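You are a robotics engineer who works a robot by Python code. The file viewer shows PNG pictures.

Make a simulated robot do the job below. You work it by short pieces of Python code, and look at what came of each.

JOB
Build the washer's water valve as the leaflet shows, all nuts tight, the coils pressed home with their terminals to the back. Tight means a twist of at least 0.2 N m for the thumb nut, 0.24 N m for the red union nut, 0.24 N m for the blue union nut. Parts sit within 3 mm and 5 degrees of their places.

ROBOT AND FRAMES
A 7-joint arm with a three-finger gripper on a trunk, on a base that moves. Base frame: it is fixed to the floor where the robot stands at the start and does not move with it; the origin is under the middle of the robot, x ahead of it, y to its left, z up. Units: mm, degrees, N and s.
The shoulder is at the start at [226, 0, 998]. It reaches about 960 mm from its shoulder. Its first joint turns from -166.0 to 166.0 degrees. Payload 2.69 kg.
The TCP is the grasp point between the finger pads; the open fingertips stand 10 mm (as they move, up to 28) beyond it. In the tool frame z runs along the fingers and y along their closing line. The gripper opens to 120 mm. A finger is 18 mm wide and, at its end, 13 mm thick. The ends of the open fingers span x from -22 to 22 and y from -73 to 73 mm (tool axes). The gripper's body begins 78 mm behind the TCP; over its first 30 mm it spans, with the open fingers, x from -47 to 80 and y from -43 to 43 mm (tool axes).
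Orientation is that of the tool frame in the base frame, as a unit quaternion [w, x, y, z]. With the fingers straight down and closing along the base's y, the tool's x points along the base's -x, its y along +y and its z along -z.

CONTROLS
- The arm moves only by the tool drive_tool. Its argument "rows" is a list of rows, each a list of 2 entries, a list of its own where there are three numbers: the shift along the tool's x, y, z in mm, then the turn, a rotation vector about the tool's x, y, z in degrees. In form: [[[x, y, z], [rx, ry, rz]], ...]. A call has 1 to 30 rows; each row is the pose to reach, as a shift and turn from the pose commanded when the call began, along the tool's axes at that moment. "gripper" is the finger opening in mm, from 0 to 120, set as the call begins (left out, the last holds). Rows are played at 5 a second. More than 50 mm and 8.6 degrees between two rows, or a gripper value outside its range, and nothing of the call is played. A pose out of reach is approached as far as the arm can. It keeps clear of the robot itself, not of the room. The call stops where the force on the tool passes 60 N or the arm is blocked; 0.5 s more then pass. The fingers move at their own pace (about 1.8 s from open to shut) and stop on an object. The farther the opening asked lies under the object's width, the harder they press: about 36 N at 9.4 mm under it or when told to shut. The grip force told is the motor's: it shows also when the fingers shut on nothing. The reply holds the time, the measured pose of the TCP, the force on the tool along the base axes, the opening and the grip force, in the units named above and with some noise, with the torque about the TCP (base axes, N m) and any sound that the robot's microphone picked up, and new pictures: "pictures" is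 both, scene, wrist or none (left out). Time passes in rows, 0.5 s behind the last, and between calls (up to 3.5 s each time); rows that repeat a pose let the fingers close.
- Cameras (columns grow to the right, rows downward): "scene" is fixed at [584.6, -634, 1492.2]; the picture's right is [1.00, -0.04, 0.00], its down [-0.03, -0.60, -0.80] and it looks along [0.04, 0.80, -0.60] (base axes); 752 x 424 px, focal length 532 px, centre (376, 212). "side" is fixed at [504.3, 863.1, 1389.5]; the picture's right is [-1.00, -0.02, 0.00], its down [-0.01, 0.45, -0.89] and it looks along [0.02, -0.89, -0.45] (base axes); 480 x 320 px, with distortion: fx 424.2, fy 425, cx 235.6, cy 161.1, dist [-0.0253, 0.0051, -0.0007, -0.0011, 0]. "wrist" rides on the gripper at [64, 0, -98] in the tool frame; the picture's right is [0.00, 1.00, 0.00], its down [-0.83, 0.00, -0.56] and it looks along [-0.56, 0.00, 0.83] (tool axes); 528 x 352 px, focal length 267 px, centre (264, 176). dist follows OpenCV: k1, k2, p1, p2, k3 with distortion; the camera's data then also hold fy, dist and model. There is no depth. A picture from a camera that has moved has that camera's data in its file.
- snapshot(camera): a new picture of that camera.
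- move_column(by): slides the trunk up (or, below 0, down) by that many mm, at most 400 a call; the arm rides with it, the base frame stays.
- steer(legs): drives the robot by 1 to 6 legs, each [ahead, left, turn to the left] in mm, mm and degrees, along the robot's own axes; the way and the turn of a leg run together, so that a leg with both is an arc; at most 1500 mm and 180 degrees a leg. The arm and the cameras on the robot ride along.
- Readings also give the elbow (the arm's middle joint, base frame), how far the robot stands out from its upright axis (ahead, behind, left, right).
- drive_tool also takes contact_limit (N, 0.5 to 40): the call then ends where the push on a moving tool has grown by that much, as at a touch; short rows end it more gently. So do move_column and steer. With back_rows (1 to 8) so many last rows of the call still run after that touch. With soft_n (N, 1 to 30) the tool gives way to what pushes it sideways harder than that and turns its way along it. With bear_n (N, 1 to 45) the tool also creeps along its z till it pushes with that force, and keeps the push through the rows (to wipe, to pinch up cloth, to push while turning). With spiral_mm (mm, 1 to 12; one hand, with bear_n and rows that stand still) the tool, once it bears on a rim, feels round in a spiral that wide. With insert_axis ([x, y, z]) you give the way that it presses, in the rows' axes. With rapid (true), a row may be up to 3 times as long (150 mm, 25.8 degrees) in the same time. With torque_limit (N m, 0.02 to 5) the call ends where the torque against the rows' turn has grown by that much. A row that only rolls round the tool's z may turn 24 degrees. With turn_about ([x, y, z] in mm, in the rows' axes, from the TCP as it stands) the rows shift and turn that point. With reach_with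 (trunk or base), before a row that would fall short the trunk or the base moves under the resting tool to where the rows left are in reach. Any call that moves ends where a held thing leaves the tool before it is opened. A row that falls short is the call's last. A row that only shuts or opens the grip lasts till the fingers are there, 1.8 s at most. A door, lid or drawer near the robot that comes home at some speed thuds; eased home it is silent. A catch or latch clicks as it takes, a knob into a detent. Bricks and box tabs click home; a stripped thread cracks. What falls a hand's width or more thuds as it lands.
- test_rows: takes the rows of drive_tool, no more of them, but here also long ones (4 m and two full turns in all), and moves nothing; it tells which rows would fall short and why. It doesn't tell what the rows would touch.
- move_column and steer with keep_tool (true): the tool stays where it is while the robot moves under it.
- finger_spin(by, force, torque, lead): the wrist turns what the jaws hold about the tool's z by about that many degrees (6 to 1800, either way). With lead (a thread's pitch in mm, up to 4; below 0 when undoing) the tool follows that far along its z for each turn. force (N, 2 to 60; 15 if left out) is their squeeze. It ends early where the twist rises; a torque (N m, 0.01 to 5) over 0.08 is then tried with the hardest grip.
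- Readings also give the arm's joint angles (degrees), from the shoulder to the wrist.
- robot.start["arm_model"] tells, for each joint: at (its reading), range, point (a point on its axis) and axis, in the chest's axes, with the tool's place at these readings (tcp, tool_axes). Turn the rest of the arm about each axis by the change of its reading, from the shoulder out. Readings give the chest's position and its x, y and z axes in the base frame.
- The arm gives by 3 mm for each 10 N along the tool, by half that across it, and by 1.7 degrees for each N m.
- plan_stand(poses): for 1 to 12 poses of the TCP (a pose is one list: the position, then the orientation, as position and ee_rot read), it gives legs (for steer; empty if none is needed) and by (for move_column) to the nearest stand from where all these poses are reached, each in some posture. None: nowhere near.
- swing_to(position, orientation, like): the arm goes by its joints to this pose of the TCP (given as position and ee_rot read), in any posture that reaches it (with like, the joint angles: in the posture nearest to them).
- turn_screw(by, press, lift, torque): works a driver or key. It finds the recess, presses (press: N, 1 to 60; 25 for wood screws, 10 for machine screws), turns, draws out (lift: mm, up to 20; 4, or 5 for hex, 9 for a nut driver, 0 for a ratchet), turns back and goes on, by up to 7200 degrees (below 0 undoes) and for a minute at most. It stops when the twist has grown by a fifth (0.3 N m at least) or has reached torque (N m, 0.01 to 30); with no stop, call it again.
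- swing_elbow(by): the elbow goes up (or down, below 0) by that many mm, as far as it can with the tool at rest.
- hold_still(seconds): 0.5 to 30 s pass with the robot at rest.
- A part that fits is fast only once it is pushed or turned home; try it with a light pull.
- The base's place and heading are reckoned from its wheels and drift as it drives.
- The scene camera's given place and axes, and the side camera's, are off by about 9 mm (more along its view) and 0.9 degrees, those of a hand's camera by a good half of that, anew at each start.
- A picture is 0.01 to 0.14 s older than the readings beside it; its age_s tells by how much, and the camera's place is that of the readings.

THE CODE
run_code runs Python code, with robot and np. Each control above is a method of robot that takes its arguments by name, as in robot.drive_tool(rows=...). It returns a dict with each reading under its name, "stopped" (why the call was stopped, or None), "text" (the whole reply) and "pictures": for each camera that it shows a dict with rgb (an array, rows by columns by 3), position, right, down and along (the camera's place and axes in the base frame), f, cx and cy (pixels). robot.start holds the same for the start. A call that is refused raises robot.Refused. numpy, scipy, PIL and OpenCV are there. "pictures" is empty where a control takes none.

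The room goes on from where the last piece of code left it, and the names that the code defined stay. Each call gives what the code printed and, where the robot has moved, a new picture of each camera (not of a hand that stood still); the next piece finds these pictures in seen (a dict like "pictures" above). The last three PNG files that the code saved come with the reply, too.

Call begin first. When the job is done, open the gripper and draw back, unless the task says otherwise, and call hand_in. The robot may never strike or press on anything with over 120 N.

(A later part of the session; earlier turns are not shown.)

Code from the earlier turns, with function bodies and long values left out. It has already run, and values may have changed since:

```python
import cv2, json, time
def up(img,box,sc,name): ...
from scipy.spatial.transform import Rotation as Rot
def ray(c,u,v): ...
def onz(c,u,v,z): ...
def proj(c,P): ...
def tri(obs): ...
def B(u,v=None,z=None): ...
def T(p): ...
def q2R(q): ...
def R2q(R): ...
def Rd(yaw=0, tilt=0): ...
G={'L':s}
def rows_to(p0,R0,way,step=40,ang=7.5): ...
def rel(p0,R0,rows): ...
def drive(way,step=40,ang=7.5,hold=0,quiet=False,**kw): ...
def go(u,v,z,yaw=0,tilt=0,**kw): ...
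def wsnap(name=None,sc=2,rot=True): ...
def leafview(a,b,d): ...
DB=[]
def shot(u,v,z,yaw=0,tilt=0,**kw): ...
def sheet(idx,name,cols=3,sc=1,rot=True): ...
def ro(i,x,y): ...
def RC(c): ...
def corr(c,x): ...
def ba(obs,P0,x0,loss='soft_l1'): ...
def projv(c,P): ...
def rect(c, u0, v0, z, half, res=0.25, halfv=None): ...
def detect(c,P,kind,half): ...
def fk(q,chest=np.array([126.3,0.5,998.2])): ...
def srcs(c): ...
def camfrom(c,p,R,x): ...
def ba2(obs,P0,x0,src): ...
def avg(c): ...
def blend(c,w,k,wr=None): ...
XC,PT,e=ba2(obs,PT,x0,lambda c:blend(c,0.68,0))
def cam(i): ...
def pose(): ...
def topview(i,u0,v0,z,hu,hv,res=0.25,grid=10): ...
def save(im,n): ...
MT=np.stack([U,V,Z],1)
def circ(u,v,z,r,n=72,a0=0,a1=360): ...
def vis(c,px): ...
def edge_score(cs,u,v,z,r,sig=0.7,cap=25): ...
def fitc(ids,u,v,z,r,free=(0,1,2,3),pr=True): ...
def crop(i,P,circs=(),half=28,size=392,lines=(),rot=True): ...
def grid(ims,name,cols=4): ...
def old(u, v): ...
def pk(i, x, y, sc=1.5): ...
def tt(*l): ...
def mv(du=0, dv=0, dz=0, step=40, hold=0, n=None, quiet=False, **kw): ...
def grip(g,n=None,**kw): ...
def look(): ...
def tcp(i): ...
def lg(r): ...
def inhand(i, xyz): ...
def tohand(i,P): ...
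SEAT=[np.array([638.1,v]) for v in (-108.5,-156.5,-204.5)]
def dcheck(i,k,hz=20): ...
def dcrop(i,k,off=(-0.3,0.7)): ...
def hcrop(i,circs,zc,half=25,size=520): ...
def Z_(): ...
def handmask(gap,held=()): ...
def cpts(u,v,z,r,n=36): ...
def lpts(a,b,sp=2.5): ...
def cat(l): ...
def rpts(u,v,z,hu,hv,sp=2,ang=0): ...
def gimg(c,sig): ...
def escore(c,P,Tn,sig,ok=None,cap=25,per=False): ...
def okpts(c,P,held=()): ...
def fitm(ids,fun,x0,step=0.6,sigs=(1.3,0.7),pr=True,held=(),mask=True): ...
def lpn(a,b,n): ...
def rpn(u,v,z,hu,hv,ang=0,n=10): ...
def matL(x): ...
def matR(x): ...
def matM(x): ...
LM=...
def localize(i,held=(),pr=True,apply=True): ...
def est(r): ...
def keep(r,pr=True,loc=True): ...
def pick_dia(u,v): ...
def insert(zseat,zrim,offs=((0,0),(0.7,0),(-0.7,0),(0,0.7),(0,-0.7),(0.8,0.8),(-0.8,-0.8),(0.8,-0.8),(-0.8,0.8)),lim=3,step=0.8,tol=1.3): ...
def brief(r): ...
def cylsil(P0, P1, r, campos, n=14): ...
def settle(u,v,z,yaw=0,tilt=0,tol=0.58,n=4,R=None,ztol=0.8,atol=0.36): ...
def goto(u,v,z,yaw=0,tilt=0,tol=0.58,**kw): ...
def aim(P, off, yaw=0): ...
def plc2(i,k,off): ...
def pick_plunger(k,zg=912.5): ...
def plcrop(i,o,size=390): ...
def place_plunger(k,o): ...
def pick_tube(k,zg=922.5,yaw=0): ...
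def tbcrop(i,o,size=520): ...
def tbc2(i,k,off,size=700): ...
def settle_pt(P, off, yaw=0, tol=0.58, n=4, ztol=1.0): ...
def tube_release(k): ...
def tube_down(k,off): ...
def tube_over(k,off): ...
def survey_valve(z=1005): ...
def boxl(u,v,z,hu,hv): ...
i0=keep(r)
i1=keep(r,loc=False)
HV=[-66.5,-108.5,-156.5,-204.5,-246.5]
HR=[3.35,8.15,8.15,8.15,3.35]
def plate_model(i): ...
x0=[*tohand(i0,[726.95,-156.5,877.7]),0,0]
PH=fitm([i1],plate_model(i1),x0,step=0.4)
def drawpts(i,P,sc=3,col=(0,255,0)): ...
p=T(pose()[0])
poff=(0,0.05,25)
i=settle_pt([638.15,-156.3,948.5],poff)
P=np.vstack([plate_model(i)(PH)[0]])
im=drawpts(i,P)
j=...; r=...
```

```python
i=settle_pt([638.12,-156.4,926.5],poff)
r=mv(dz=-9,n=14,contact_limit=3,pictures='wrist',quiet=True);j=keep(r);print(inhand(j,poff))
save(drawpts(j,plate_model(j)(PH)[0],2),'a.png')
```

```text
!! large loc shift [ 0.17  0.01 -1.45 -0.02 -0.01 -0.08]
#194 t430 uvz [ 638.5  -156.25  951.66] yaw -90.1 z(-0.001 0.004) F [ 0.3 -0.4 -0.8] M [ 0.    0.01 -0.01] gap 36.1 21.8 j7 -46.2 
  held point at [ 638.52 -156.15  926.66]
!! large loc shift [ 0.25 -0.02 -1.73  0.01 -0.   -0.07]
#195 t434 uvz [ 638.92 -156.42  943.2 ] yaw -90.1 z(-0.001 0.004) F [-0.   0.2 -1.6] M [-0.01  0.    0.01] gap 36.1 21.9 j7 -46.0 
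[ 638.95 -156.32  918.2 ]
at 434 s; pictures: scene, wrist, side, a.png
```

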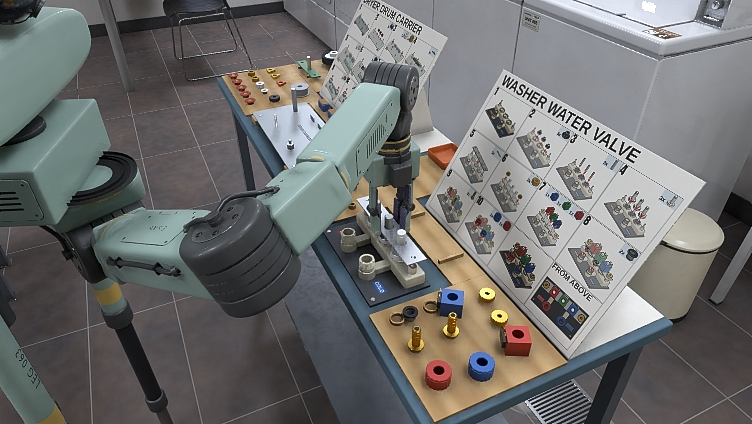

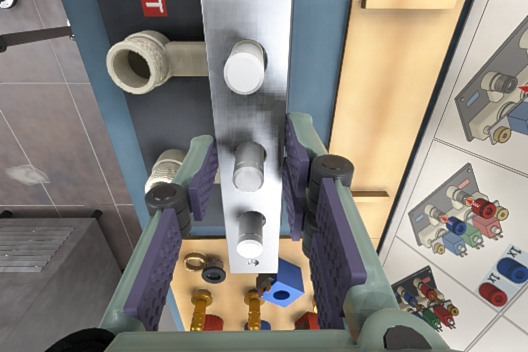

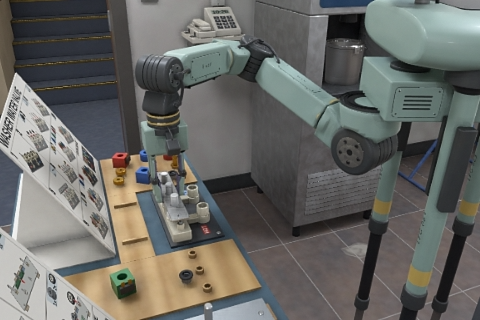

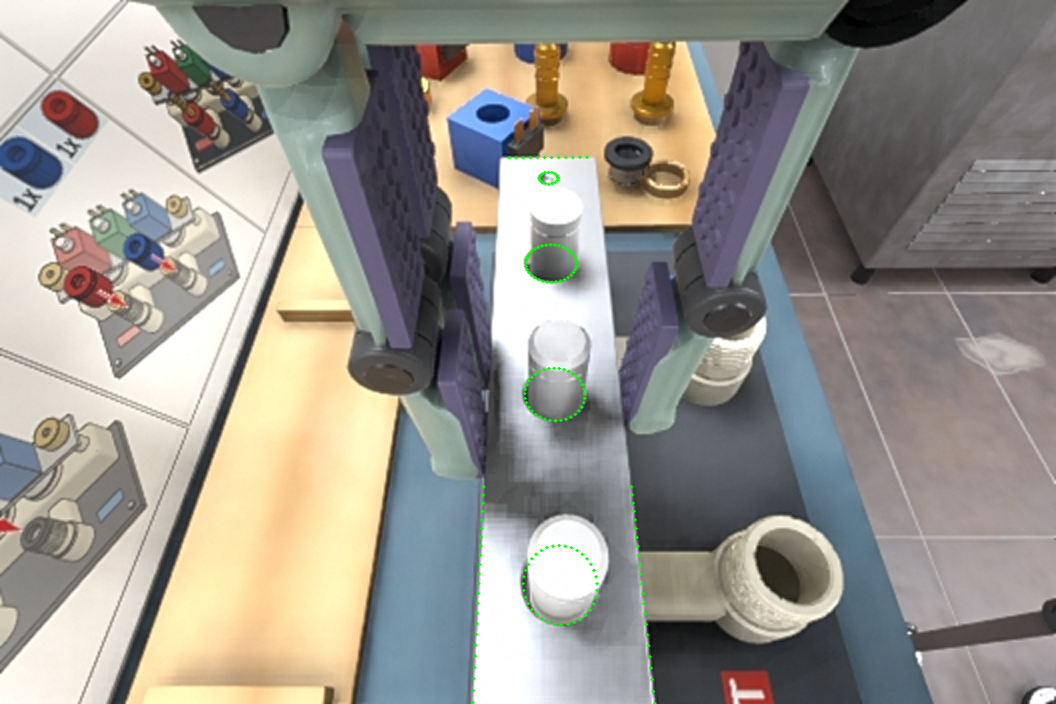

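```python
r=mv(dz=-19,n=24,contact_limit=4,pictures='wrist',quiet=True);j=keep(r);print(inhand(j,poff))
save(drawpts(j,plate_model(j)(PH)[0],2),'a.png')
```

```text
!! large loc shift [ 0.5   0.04 -1.25  0.01 -0.03 -0.03]
#196 t438 uvz [ 639.07 -156.36  929.93] yaw -90.0 z(-0.001 0.004) F [-0.4  0.1 -0.4] M [ 0.01 -0.07  0.03] gap 36.1 21.6 j7 -45.7 STOP:stopped in row 21: contact
[ 639.1  -156.27  904.93]
at 438 s; pictures: scene, wrist, side, a.png
```

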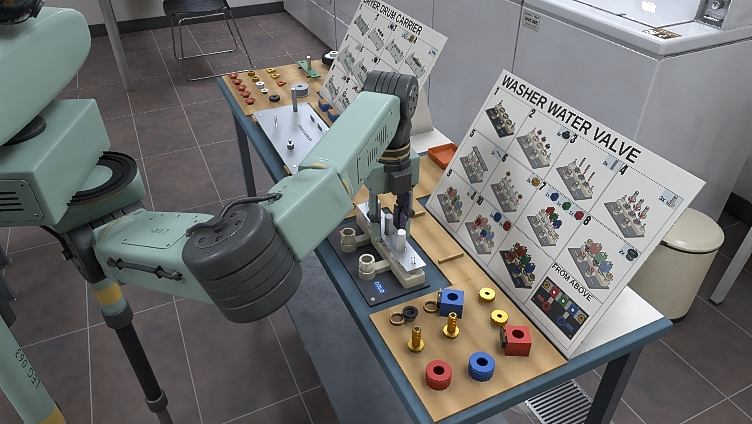

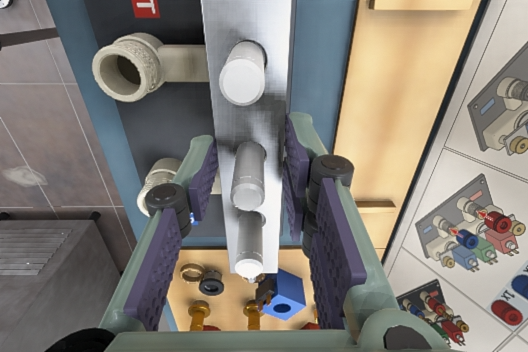

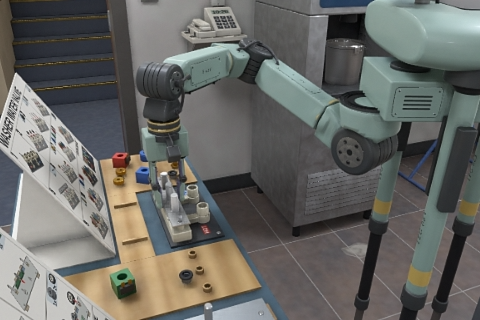

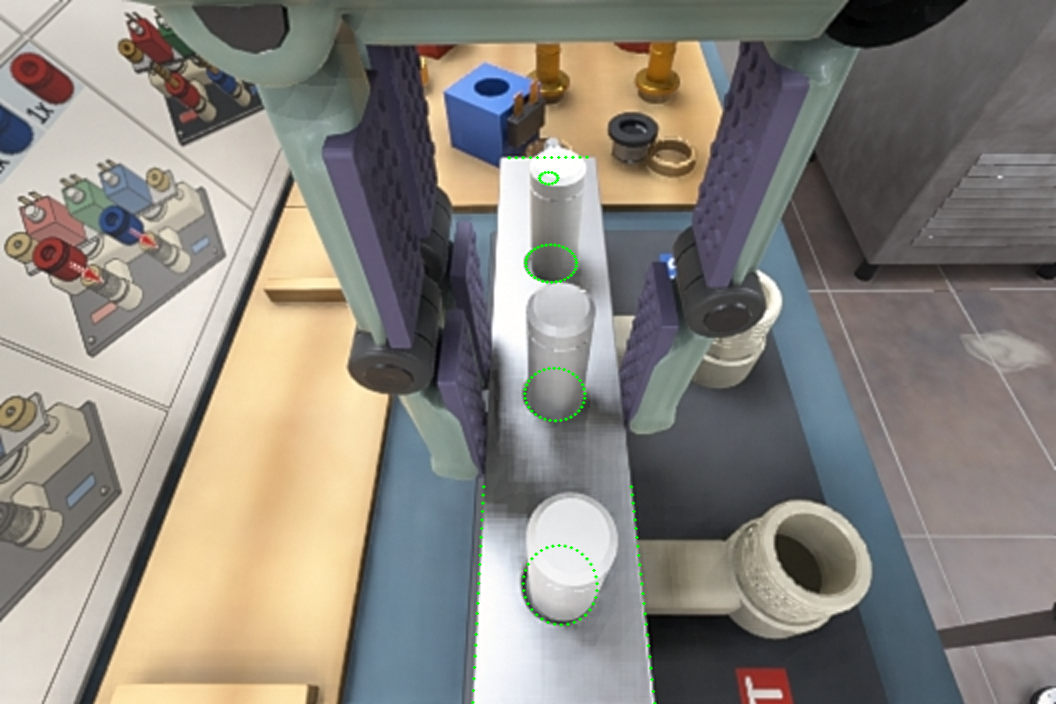

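```python
G['held']=()
grip(52,4)
mv(dz=62,step=12,quiet=True)
grip(90,6)
ids=survey_valve(1000)
def plate_fit(x):
    R=Rot.from_euler('zx',x[3:5],degrees=True).as_matrix()
    P,Tn=cat([lpn((s_*18,-102,0),(s_*18,102,0),60) for s_ in(1,-1)]+[lpn((-18,s_*102,0),(18,s_*102,0),16) for s_ in(1,-1)])
    return P@R.T+x[:3],Tn@R.T
PF=fitm(ids,plate_fit,[638.3,-156.4,906.7,0,0],step=0.4)
TT=[fitm(ids,lambda x:cpts(*x),[*SEAT[k],944.2,7.6]) for k in range(3)]
save(drawpts(ids[-1],plate_fit(PF)[0],2),'a.png')
grip(120,4)
R2=[]
for a in [(640,-260,1000,-40,0),(660,-350,975,-45,0),(665,-400,965,-90,0),(640,-340,960,-90,10),(630,-420,965,-135,0),(640,-370,965,-180,0)]:
    R2.append(shot(*a))
sheet(R2,'b.png',2,1.5)
```

```text
t439 uvz [ 638.69 -155.89  931.39] yaw -90.0 z(0.000 0.005) F [ 0.2 -0.2  0.3] M [0.   0.01 0.01] gap 51.8 0.0 j7 -45.7 
t443 uvz [ 639.23 -156.32  994.78] yaw -90.1 z(-0.003 -0.003) F [-0.1 -0.6 -0.4] M [0.01 0.02 0.03] gap 89.4 0.1 j7 -47.4 
!! large loc shift [-0.23 -0.62 -1.46 -0.18 -0.05 -0.2 ]
!! large loc shift [ 0.   -0.26 -1.79  0.09 -0.03  0.1 ]
fit [ 638.86 -156.76  908.21    0.12    0.33] score 1.30 pts 528
fit [ 638.31 -108.77  944.09    7.62] score 1.16 pts 125
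fit [ 638.66 -156.63  944.35    7.64] score 0.91 pts 180
fit [ 638.08 -204.41  944.52    7.59] score 0.83 pts 82
t460 uvz [ 624.61 -155.12 1000.09] yaw -0.1 z(-0.003 0.000) F [-0.7  0.2  0. ] M [0.02 0.03 0.01] gap 119.5 0.0 j7 -133.2 
#202 t462 uvz [ 638.87 -259.5  1000.93] yaw -40.0 z(0.001 0.001) F [-0.3  0.4  0.2] M [-0.04  0.03 -0.02] gap 119.5 0.1 j7 -111.3 
#203 t463 uvz [ 661.41 -351.21  972.8 ] yaw -45.1 z(-0.001 -0.002) F [-0.1 -0.5  0.3] M [0.   0.01 0.  ] gap 119.5 0.1 j7 -120.1 
#204 t465 uvz [ 666.02 -400.08  966.96] yaw -90.0 z(-0.001 0.003) F [ 0.   0.6 -0.3] M [-0.02  0.01  0.  ] gap 119.5 0.0 j7 -83.8 
#205 t466 uvz [ 639.72 -339.88  958.33] yaw -89.9 z(0.006 -0.175) F [ 0.4  0.2 -0.9] M [ 0.01 -0.06  0.01] gap 119.5 0.0 j7 -69.7 
#206 t468 uvz [ 630.61 -420.84  966.2 ] yaw -135.1 z(-0.005 0.001) F [ 0.  -0.2 -0.2] M [ 0.   -0.02 -0.01] gap 119.5 0.0 j7 -42.1 
#207 t469 uvz [ 639.12 -368.66  964.5 ] yaw 179.8 z(0.001 0.002) F [0.3 0.4 0.4] M [-0.   -0.03  0.03] gap 119.5 0.1 j7 10.9
at 469 s; pictures: scene, wrist, side, a.png, b.png
```

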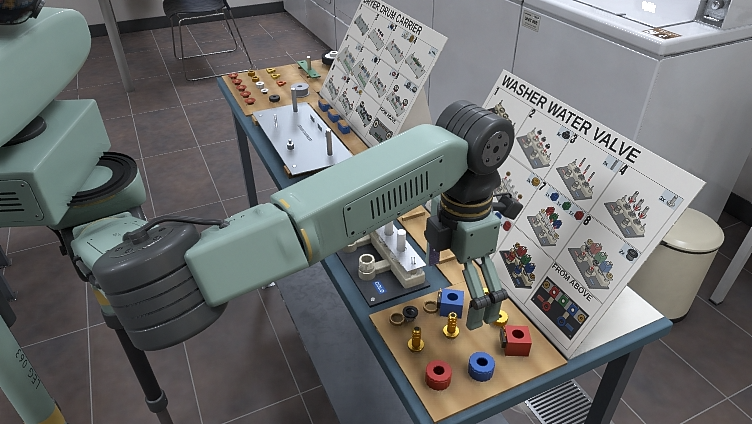

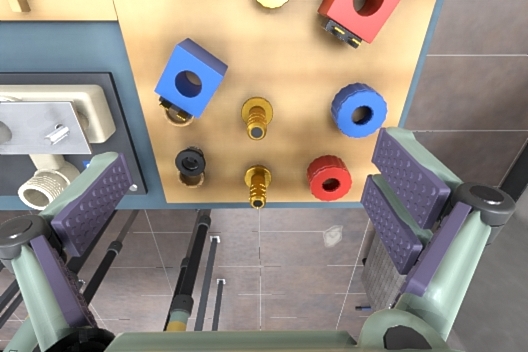

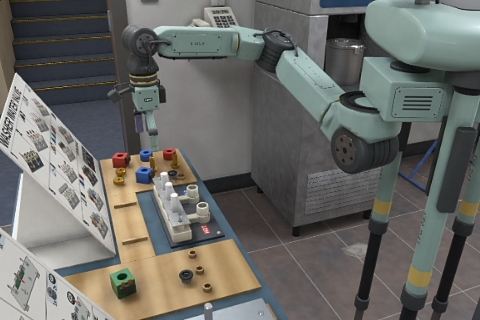

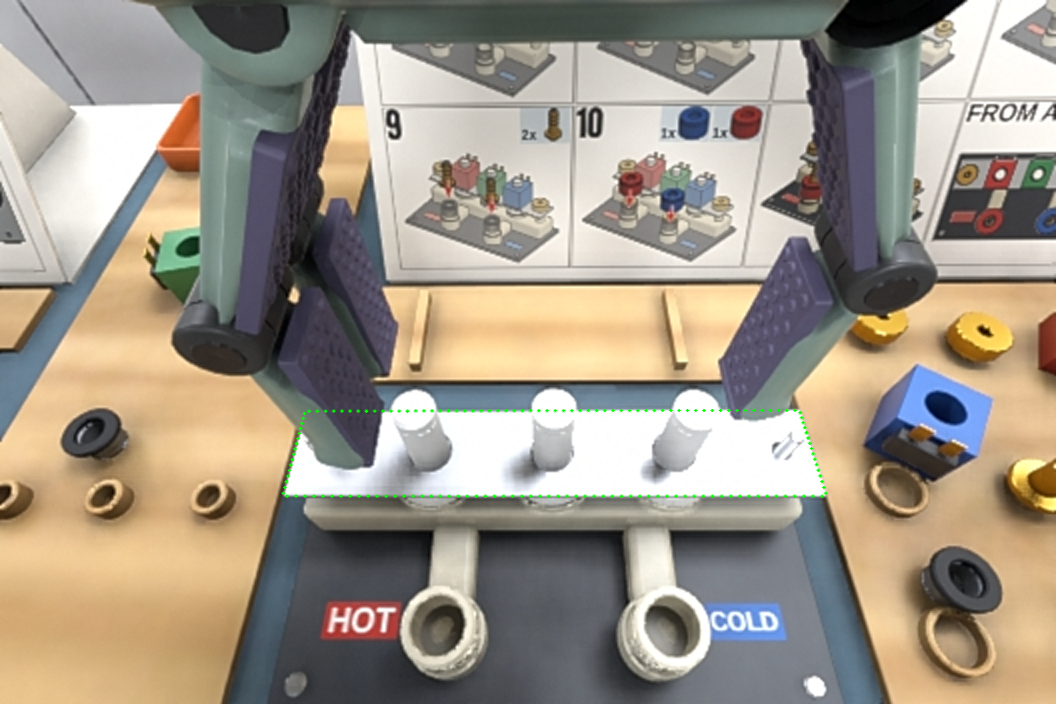

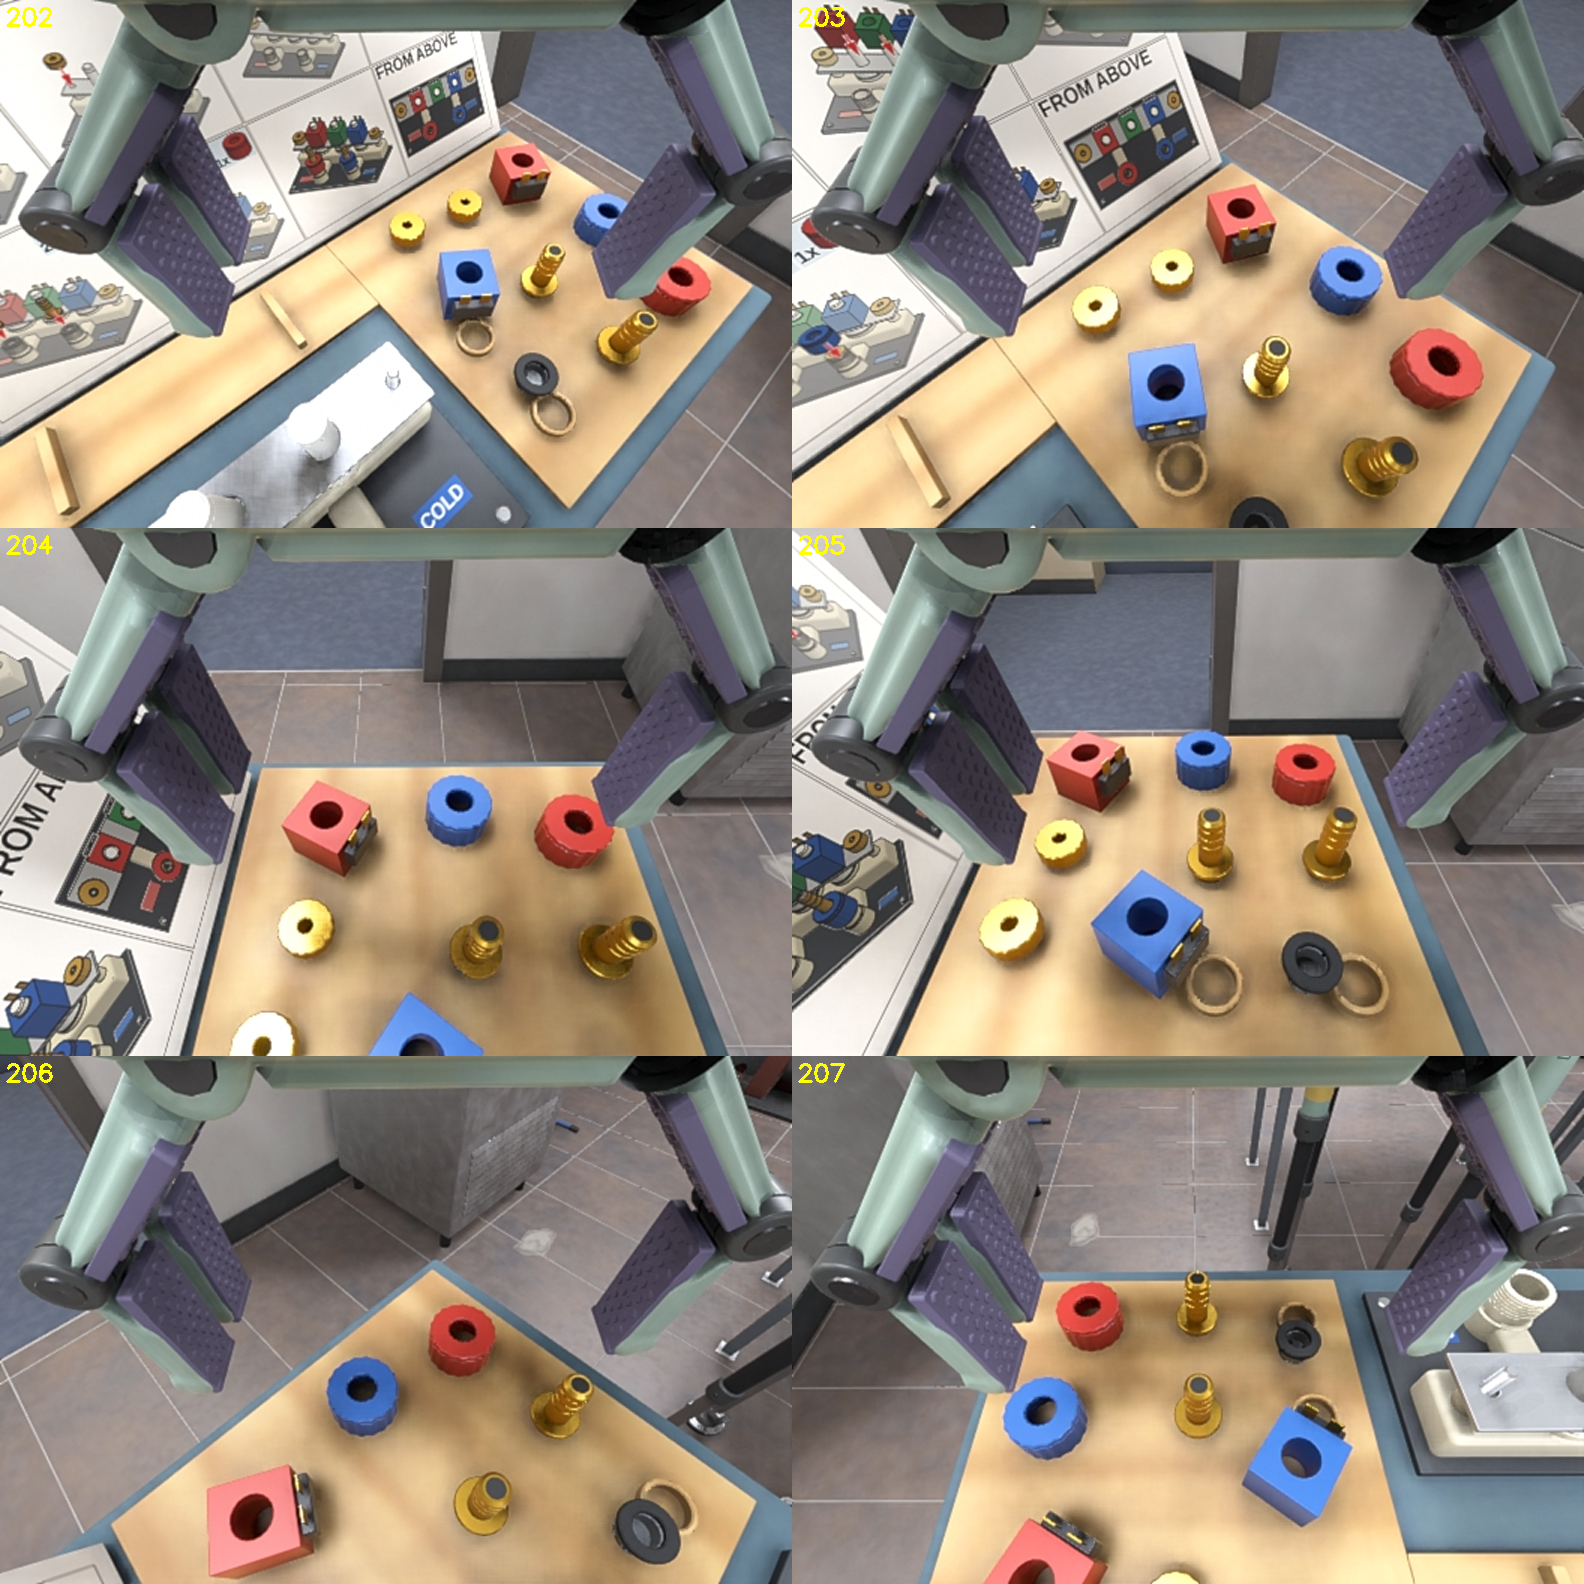

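```python
rv=[197,199,200,201,202,203,190,191,192,195,196]
P_=tri([pk(202,265,293),pk(203,895-792,418)]);print(T(P_[0]),P_[1])
rib=fitm(rv,lambda x:rpn(*x),[727,-221.5,874,24,2],step=0.8)
rib=fitm(rv,lambda x:rpn(*x),rib,step=0.4)
ims=[crop(i,rib[:3],[],30,392,[boxl(*rib),boxl(rib[0],rib[1],865.7,*rib[3:])]) for i in (196,201,202,203)]
Rm=[8,9,10,11,19,20,21]+R2
TN=[]
for p in [tt(pk(202,407,225),pk(203,1095-792,306),pk(205,1007-792,923-528)),tt(pk(202,465,201),pk(203,1172-792,266),pk(204,305,925-528),pk(205,1059-792,838-528))]:
    a=fitm(Rm,lambda x:cpts(*x),[*p,3]);b=fitm(Rm,lambda x:cpts(*x,60),[*a[:3],13]);TN.append((a,b))
a,b=TN[1]
ims+=[crop(i,a[:3]-[0,0,5],[a,b,(*b[:2],865.7,b[3])],22) for i in (188,203,204,205)]
grid(ims,'a.png',4)
```

```text
[ 752.16 -225.76  869.74] [1.03, 1.03]
fit [ 728.71 -223.08  874.38   26.51    0.01] score 1.26 pts 160
fit [ 728.68 -223.09  874.43   26.51    0.01] score 1.26 pts 160
[ 728.55 -333.31  878.69] [0.34, 0.57, 0.85]
[ 717.05 -381.92  878.89] [0.37, 0.24, 0.17, 0.36]
fit [ 728.09 -333.18  879.23    3.46] score 1.85 pts 284
fit [ 728.15 -333.13  878.83   12.5 ] score 1.22 pts 501
fit [ 716.99 -381.54  879.37    3.5 ] score 1.85 pts 360
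fit [ 717.   -381.62  878.96   12.42] score 1.22 pts 583
at 469 s; pictures: a.png
```

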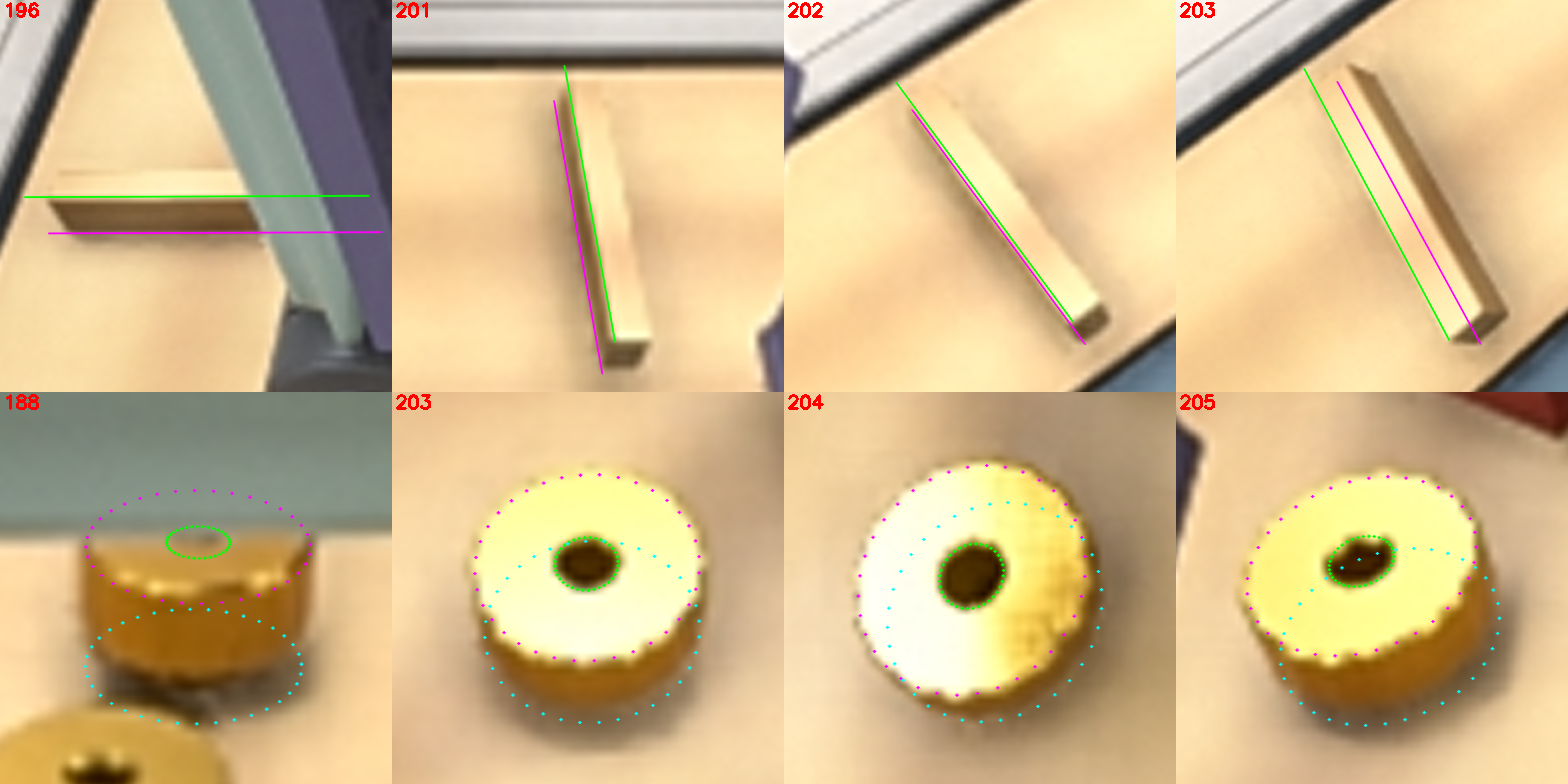

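```python
ct=camfrom({'f':267.1,'cx':264.,'cy':176.},np.zeros(3),np.eye(3),XC)
def side_view(i,xp,y0,y1,res=0.1):
    yy,zz=np.meshgrid(np.arange(y0,y1,res),np.arange(-45,35,res))
    px=projv(ct,np.stack([np.full_like(yy,xp),yy,zz],-1)).astype(np.float32)
    im=cv2.remap(DB[i]['rgb'],px[...,0],px[...,1],cv2.INTER_CUBIC)
    for y in range(int(y0),int(y1),5):
        x=int((y-y0)/res);cv2.line(im,(x,0),(x,800),(0,255,0),1);cv2.putText(im,str(y),(x+2,12),0,0.45,(255,255,0),1)
    for z in range(-45,35,5):
        x=int((z+45)/res);cv2.line(im,(0,x),(1000,x),(0,255,0),1);cv2.putText(im,str(z),(2,x-2),0,0.45,(255,255,0),1)
    return im
print(DB[32]['gap'])
save(np.hstack([side_view(32,9,-50,0),side_view(32,22,0,50)]),'a.png')
```

```text
26.0
at 469 s; pictures: a.png
```

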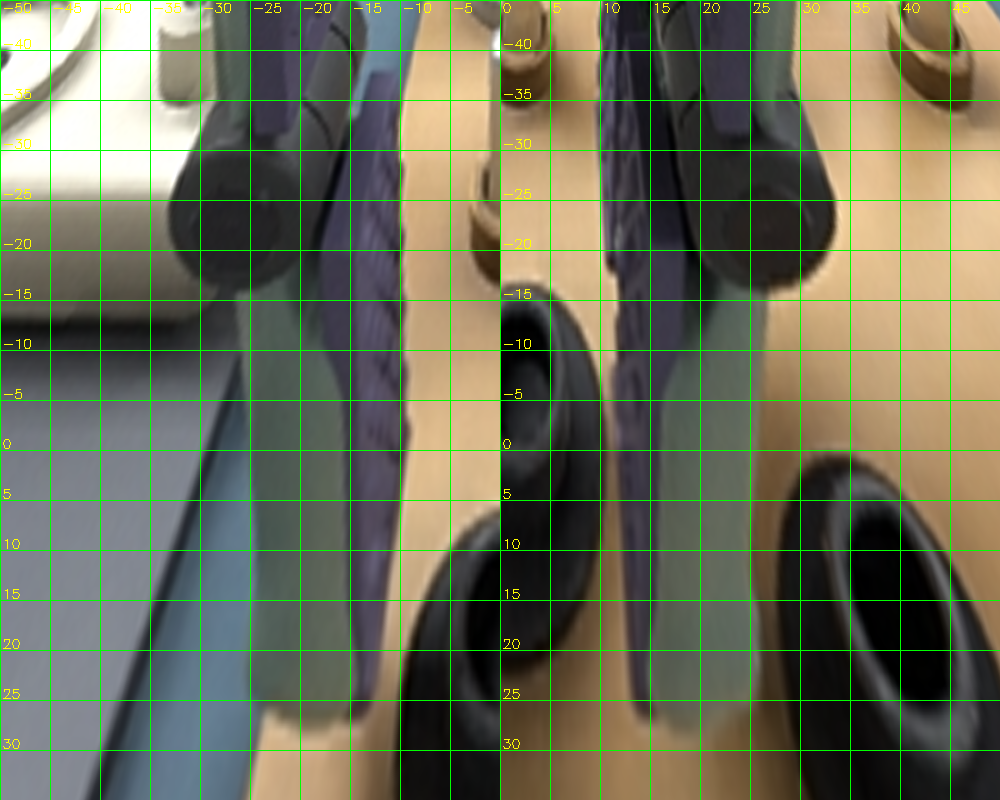

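```python
def pick_nut(k,zg=898.3,yaw=-90):
    a,b=TN[k];u,v=(a[:2]+b[:2])/2
    go(u-20,v,985,yaw,quiet=True,gripper=37,hold=5)
    i=goto(u,v,925,yaw)
    a=fitm([i],lambda x:cat([cpts(x[0],x[1],879.3,3.48),cpts(x[0],x[1],878.9,12.45,60)]),[u,v])
    if np.hypot(a[0]-u,a[1]-v)>1.8: raise RuntimeError('not there')
    u,v=(a+[u,v])/2
    i=goto(u,v,zg,yaw,step=6,contact_limit=4)
    r=grip(20,4,pictures='wrist');i0=keep(r)
    assert r['grip_force']>3
    zb=tohand(i0,[u,v,865.7])[2]
    G['held']=((0,0,zb-14,zb,13),)
    r=mv(dz=16,step=4,hold=1,pictures='wrist',contact_limit=8);i1=keep(r,False)
    print('bottom in hand',tohand(i0,[u,v,865.7]))
    h=fitm([i1],lambda x:cpts(*inhand(i1,[x[0],x[1],zb-13.6]),3.48),[0,0.3],mask=False,step=0.3)
    return i,i0,i1,(h[0],h[1],zb)
def ntcrop(i,o,size=520): return hcrop(i,[(o[0],o[1],o[2]-13.6,3.48),(o[0],o[1],o[2]-13.2,12.45)],22,24,size)
mv(dz=25,quiet=True)
i,i0,i1,off=pick_nut(0)
grid([ntcrop(k,off) for k in (i,i0,i1)],'a.png',3)
```

```text
#209 t475 uvz [ 728.66 -332.96  924.3 ] yaw -90.1 z(-0.006 0.001) F [-0.7  0.6  0.2] M [-0.01  0.03 -0.04] gap 37.5 0.1 j7 -75.2 
fit [ 727.82 -332.62] score 0.93 pts 96
#213 t478 uvz [ 728.08 -332.97  898.17] yaw -90.2 z(0.002 -0.002) F [0.2 0.7 0.7] M [ 0.02  0.   -0.03] gap 37.5 0.0 j7 -74.3 
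t480 uvz [ 728.28 -333.12  898.4 ] yaw -90.2 z(0.002 -0.003) F [-0.6 -0.3 -0.4] M [ 0.01 -0.05  0.01] gap 25.2 15.0 j7 -74.3 
#214 t480 uvz [ 728.09 -332.99  898.07] yaw -90.2 z(0.002 -0.002) F [-0.6 -0.3 -0.4] M [ 0.01 -0.05  0.01] gap 25.2 15.0 j7 -74.3 
t481 uvz [ 728.55 -332.14  913.42] yaw -90.1 z(0.001 -0.003) F [ 0.5 -0.7 -1.2] M [-0.01 -0.01  0.02] gap 25.2 15.2 j7 -74.6 
bottom in hand [ 0.18 -0.2  32.37]
fit [0.2  0.35] score 0.88 pts 36
at 481 s; pictures: scene, wrist, side, a.png
```

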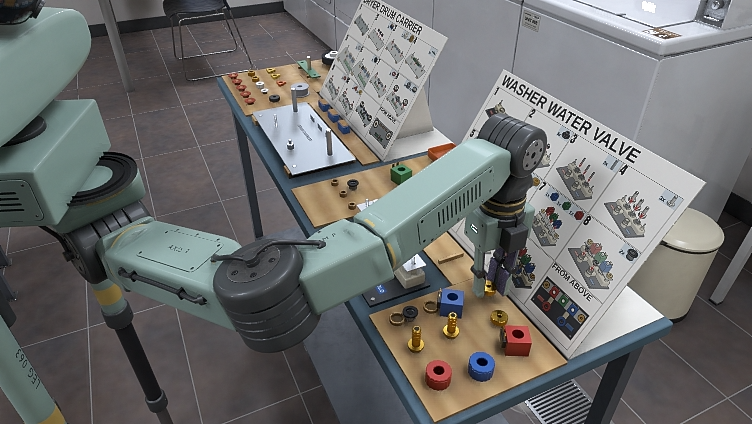

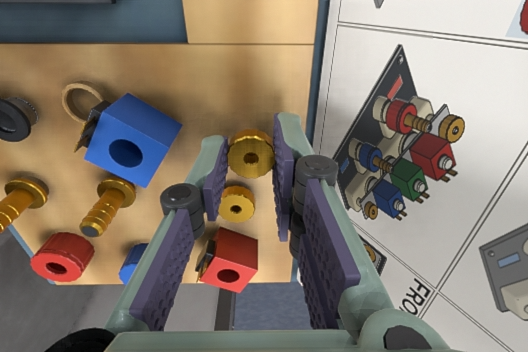

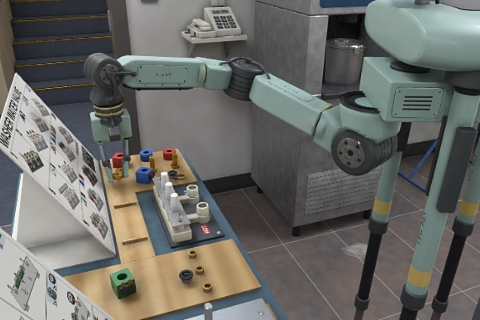

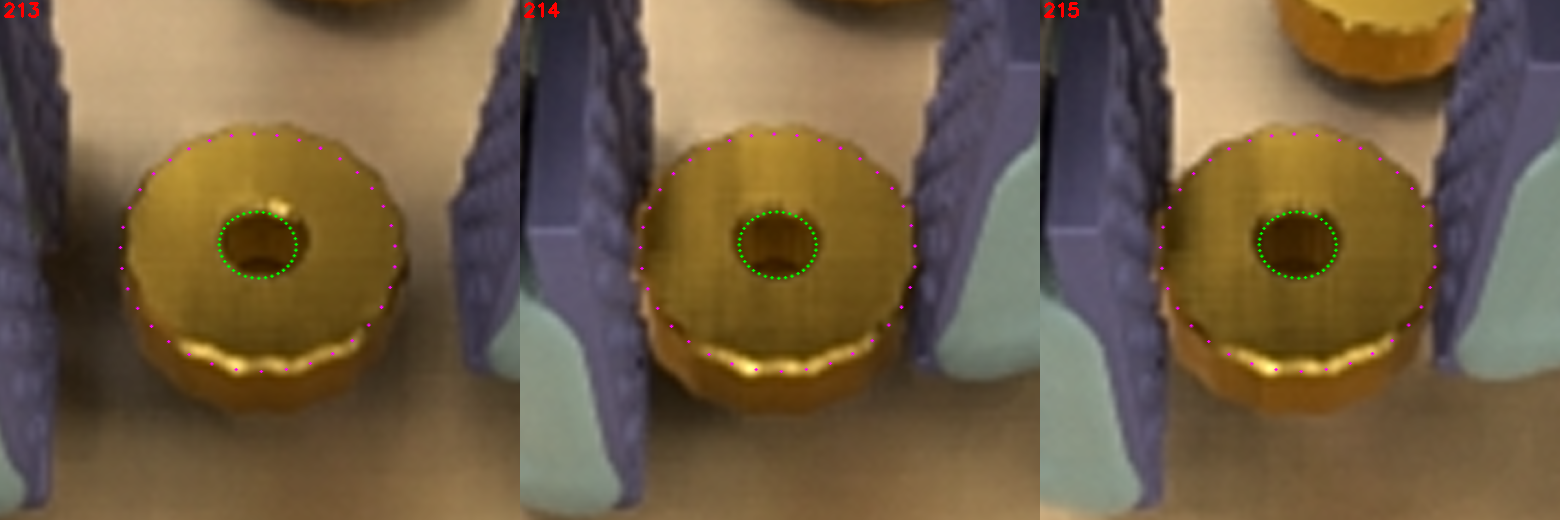

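```python
STUD=[np.array([638.15,-66.45]),np.array([638.08,-246.37])]
off=(0,0.35,32.4)
mv(-15,0,85,quiet=True)
go(660,-160,1000,-50,quiet=True)
t_=aim([*STUD[0],927],off,10)
go(t_[0],t_[1],1000,10,quiet=True)
i=goto(*t_,10,step=10);print(inhand(i,off))
r=mv(dz=-16,n=20,contact_limit=3,pictures='wrist',quiet=True);j=keep(r);print(inhand(j,off))
def ntc2(i,k,off,size=700):
    return crop(i,[*STUD[k],925],[(*inhand(i,[off[0],off[1],off[2]-13.6]),3.48),(*STUD[k],923,2),(*STUD[k],908.2,3.4)],28,size)
grid([ntc2(x,0,off) for x in (i,j)],'a.png',2)
```

```text
#217 t487 uvz [638.6  -66.4  959.65] yaw 9.7 z(0.001 -0.003) F [-0.3 -0.2  0.6] M [ 0.01  0.03 -0.01] gap 25.2 14.8 j7 -130.6 
[638.58 -66.16 927.25]
#218 t492 uvz [638.24 -66.72 944.29] yaw 9.6 z(0.001 -0.003) F [-0.4  1.   0.1] M [0.02 0.02 0.01] gap 24.7 14.6 j7 -130.2 STOP:stopped in row 20: contact
[638.21 -66.47 911.89]
at 492 s; pictures: scene, wrist, side, a.png
```

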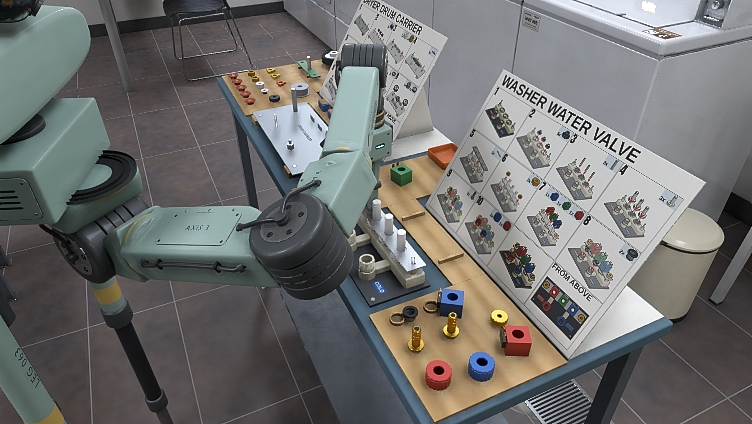

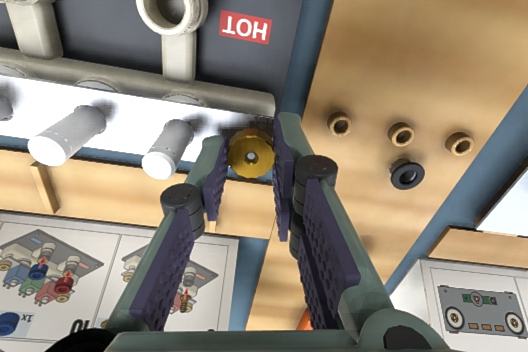

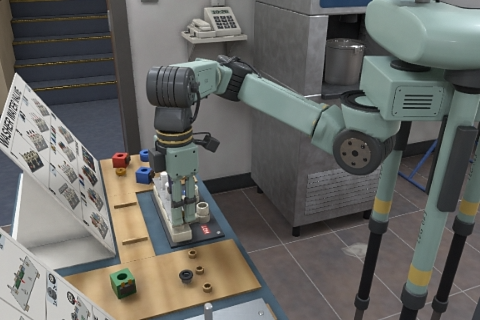

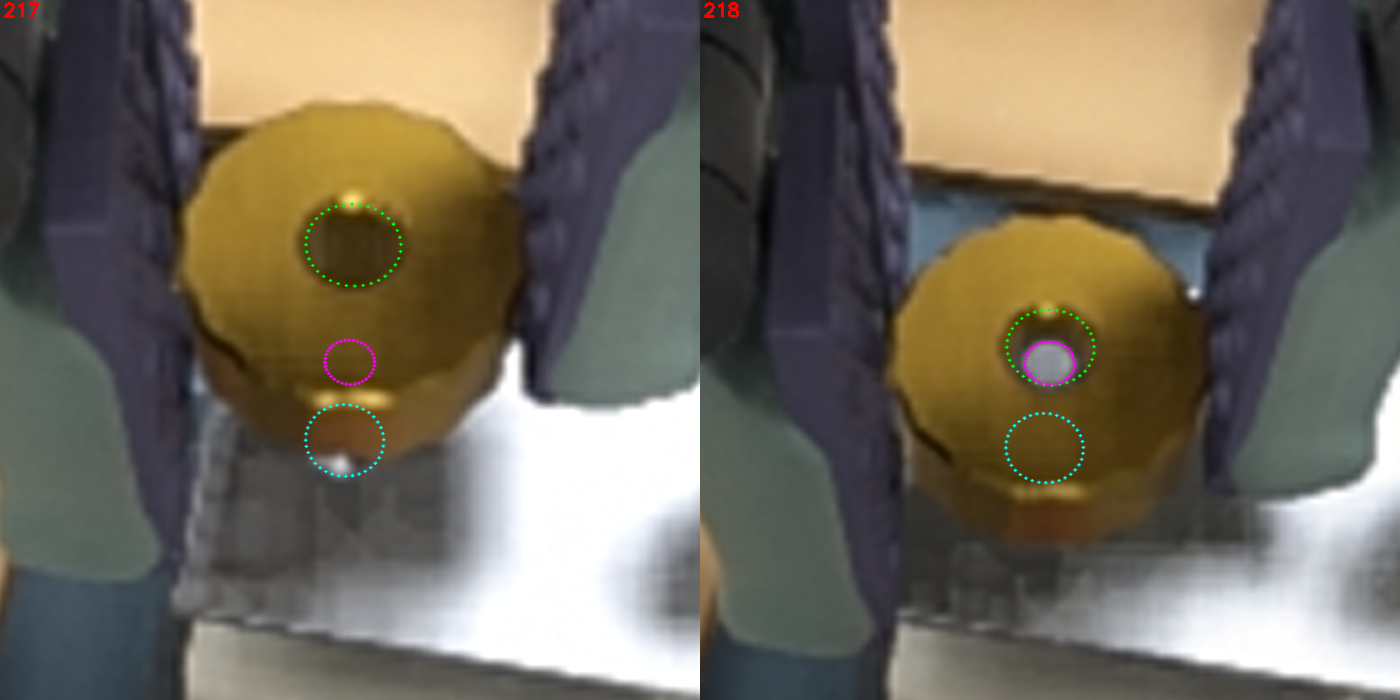

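```python
def turn(deg,per=10,**kw):
    n=int(np.ceil(abs(deg)/per));rows=[[[0,0,0],[0,0,deg*(i+1)/n]] for i in range(n)]
    r=robot.drive_tool(rows=rows,**kw);G['L']=r;return r
r=turn(110,10,bear_n=4,torque_limit=0.15,turn_about=[0,0.35,25],pictures='wrist');j=keep(r);print(inhand(j,off));print(r['text'])
grid([ntc2(j,0,off)],'a.png',1)
```

```text
#219 t494 uvz [637.62 -66.31 943.79] yaw -100.2 z(0.004 -0.000) F [-1.   0.1  5.9] M [ 0.    0.03 -0.01] gap 24.7 14.0 j7 -27.0 
[638.09 -66.38 911.39]
clock: 494.5
position: [617.5, 170.7, 944.6]
ee_rot: [0.002, 0.634, 0.773, 0.001]
contact_force: [-1.0, -0.3, 5.9]
moment: [-0.01, 0.03, -0.01]
finger_gap: 24.7
grip_force: 14.0
joint angles: [38.8, 119.4, -81.0, 111.5, -59.7, 86.8, -27.0]
elbow: [490.6, -166.9, 1180.9]
joints allow a turn about the tool's z of: [200.0, -150.0]
trunk travel left (down, up): [-576.0, 38.0]
robot x, y, heading: [0.6, -0.2, 0.0]
stands out: [664.0, 306.0, 306.0, 306.0]
chest position: [125.1, 0.9, 997.6]
chest axes: [[1.0, 0.0, 0.0005], [0.0, 1.0, 0.0001], [-0.0005, -0.0001, 1.0]]
at 495 s; pictures: scene, wrist, side, a.png
```

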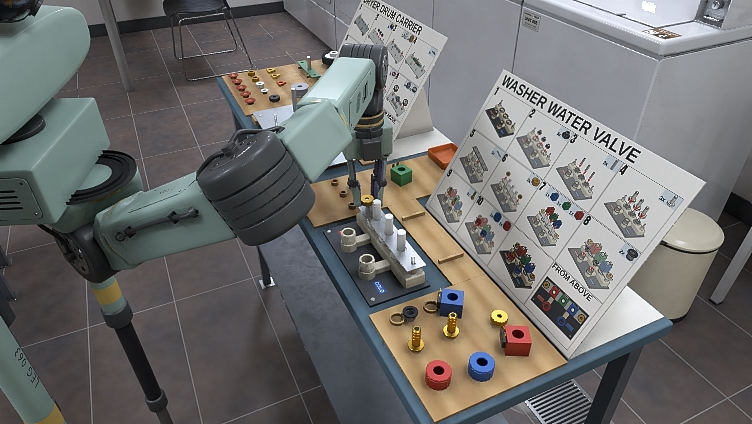

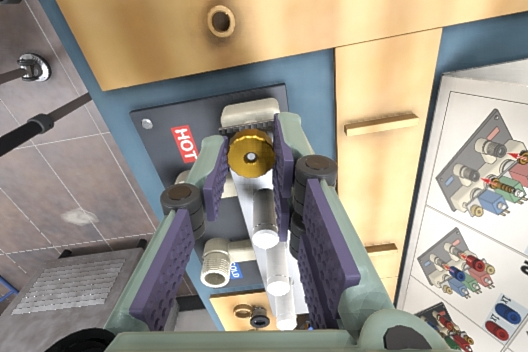

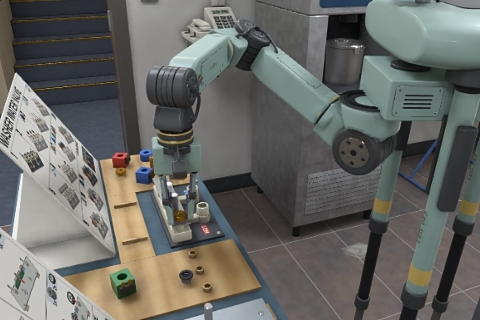

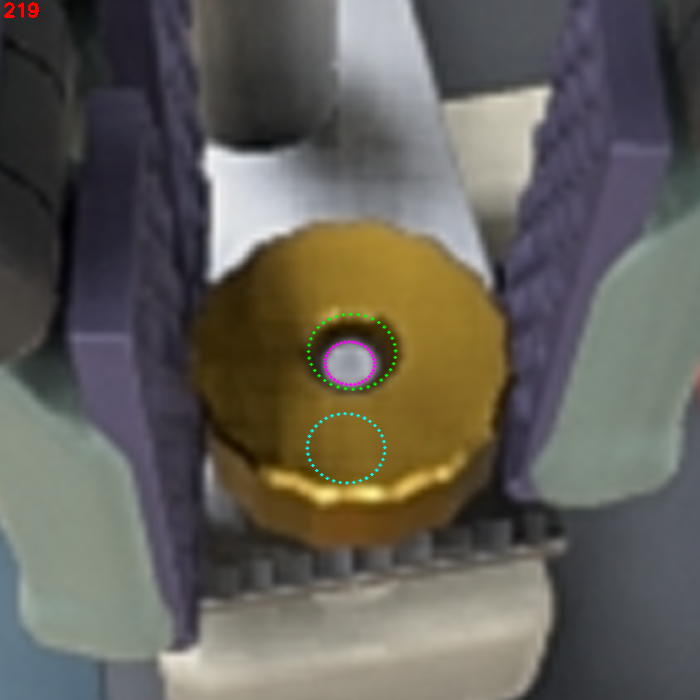

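```python
mv(dz=1.5,quiet=True)
grip(33,2)
r=turn(-110,20,pictures='wrist');j=keep(r)
def nut_z(i,k,z0):
    return fitm([i],lambda x:cpts(*STUD[k],x[0],12.6,60),[z0],step=0.4,mask=False)
nut_z(j,0,924.5)
i=settle_pt([*STUD[0],911.3],off)
r=robot.finger_spin(by=130,force=15,torque=0.3,lead=1.25);G['L']=r;print(r['text']);brief(r)
j=look();nut_z(j,0,924.5)
grid([ntc2(j,0,off)],'a.png',1)
```

```text
t496 uvz [637.08 -66.   943.23] yaw -100.1 z(0.004 -0.001) F [-0.2  0.3 -0.4] M [0.   0.01 0.  ] gap 33.2 0.1 j7 -26.3 
#220 t498 uvz [638.29 -66.73 943.51] yaw 9.8 z(0.003 -0.002) F [0.4 0.4 0.1] M [-0.01  0.02  0.02] gap 33.2 0.1 j7 -130.4 
fit [925.81] score 1.00 pts 60
#220 t498 uvz [638.29 -66.73 943.51] yaw 9.8 z(0.003 -0.002) F [0.4 0.4 0.1] M [-0.01  0.02  0.02] gap 33.2 0.1 j7 -130.4 
  held point at [638.34 -66.47 911.11]
clock: 504.7
position: [617.0, 171.0, 943.3]
ee_rot: [0.002, 0.759, 0.651, -0.001]
contact_force: [-0.5, -0.5, -0.3]
mean force: [-0.11, -0.17, 0.04]
moment: [-0.01, 0.02, 0.0]
finger_gap: 38.0
grip_force: 0.1
joint angles: [38.6, 119.6, -81.3, 111.5, -59.6, 86.8, -6.9]
elbow: [487.6, -167.3, 1179.4]
trunk travel left (down, up): [-576.0, 38.0]
robot x, y, heading: [0.6, -0.2, 0.0]
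stands out: [663.0, 306.0, 306.0, 306.0]
chest position: [126.6, -0.5, 999.2]
chest axes: [[1.0, 0.0, 0.0], [0.0, 1.0, 0.0], [0.0, 0.0, 1.0]]
fingers rolled: 130.0
strokes: 2
t505 uvz [637.24 -66.44 943.14] yaw -120.3 z(0.001 -0.004) F [-0.6 -0.3 -0.3] M [-0.    0.02  0.  ] gap 38.0 0.1 j7 -6.9 
#221 t505 uvz [637.51 -66.28 943.16] yaw -120.3 z(0.000 -0.004) F [-0.1 -0.4 -0.5] M [-0.02 -0.02 -0.04] gap 38.0 0.0 j7 -6.9 
fit [923.73] score 0.86 pts 60
at 505 s; pictures: scene, wrist, side, a.png
```

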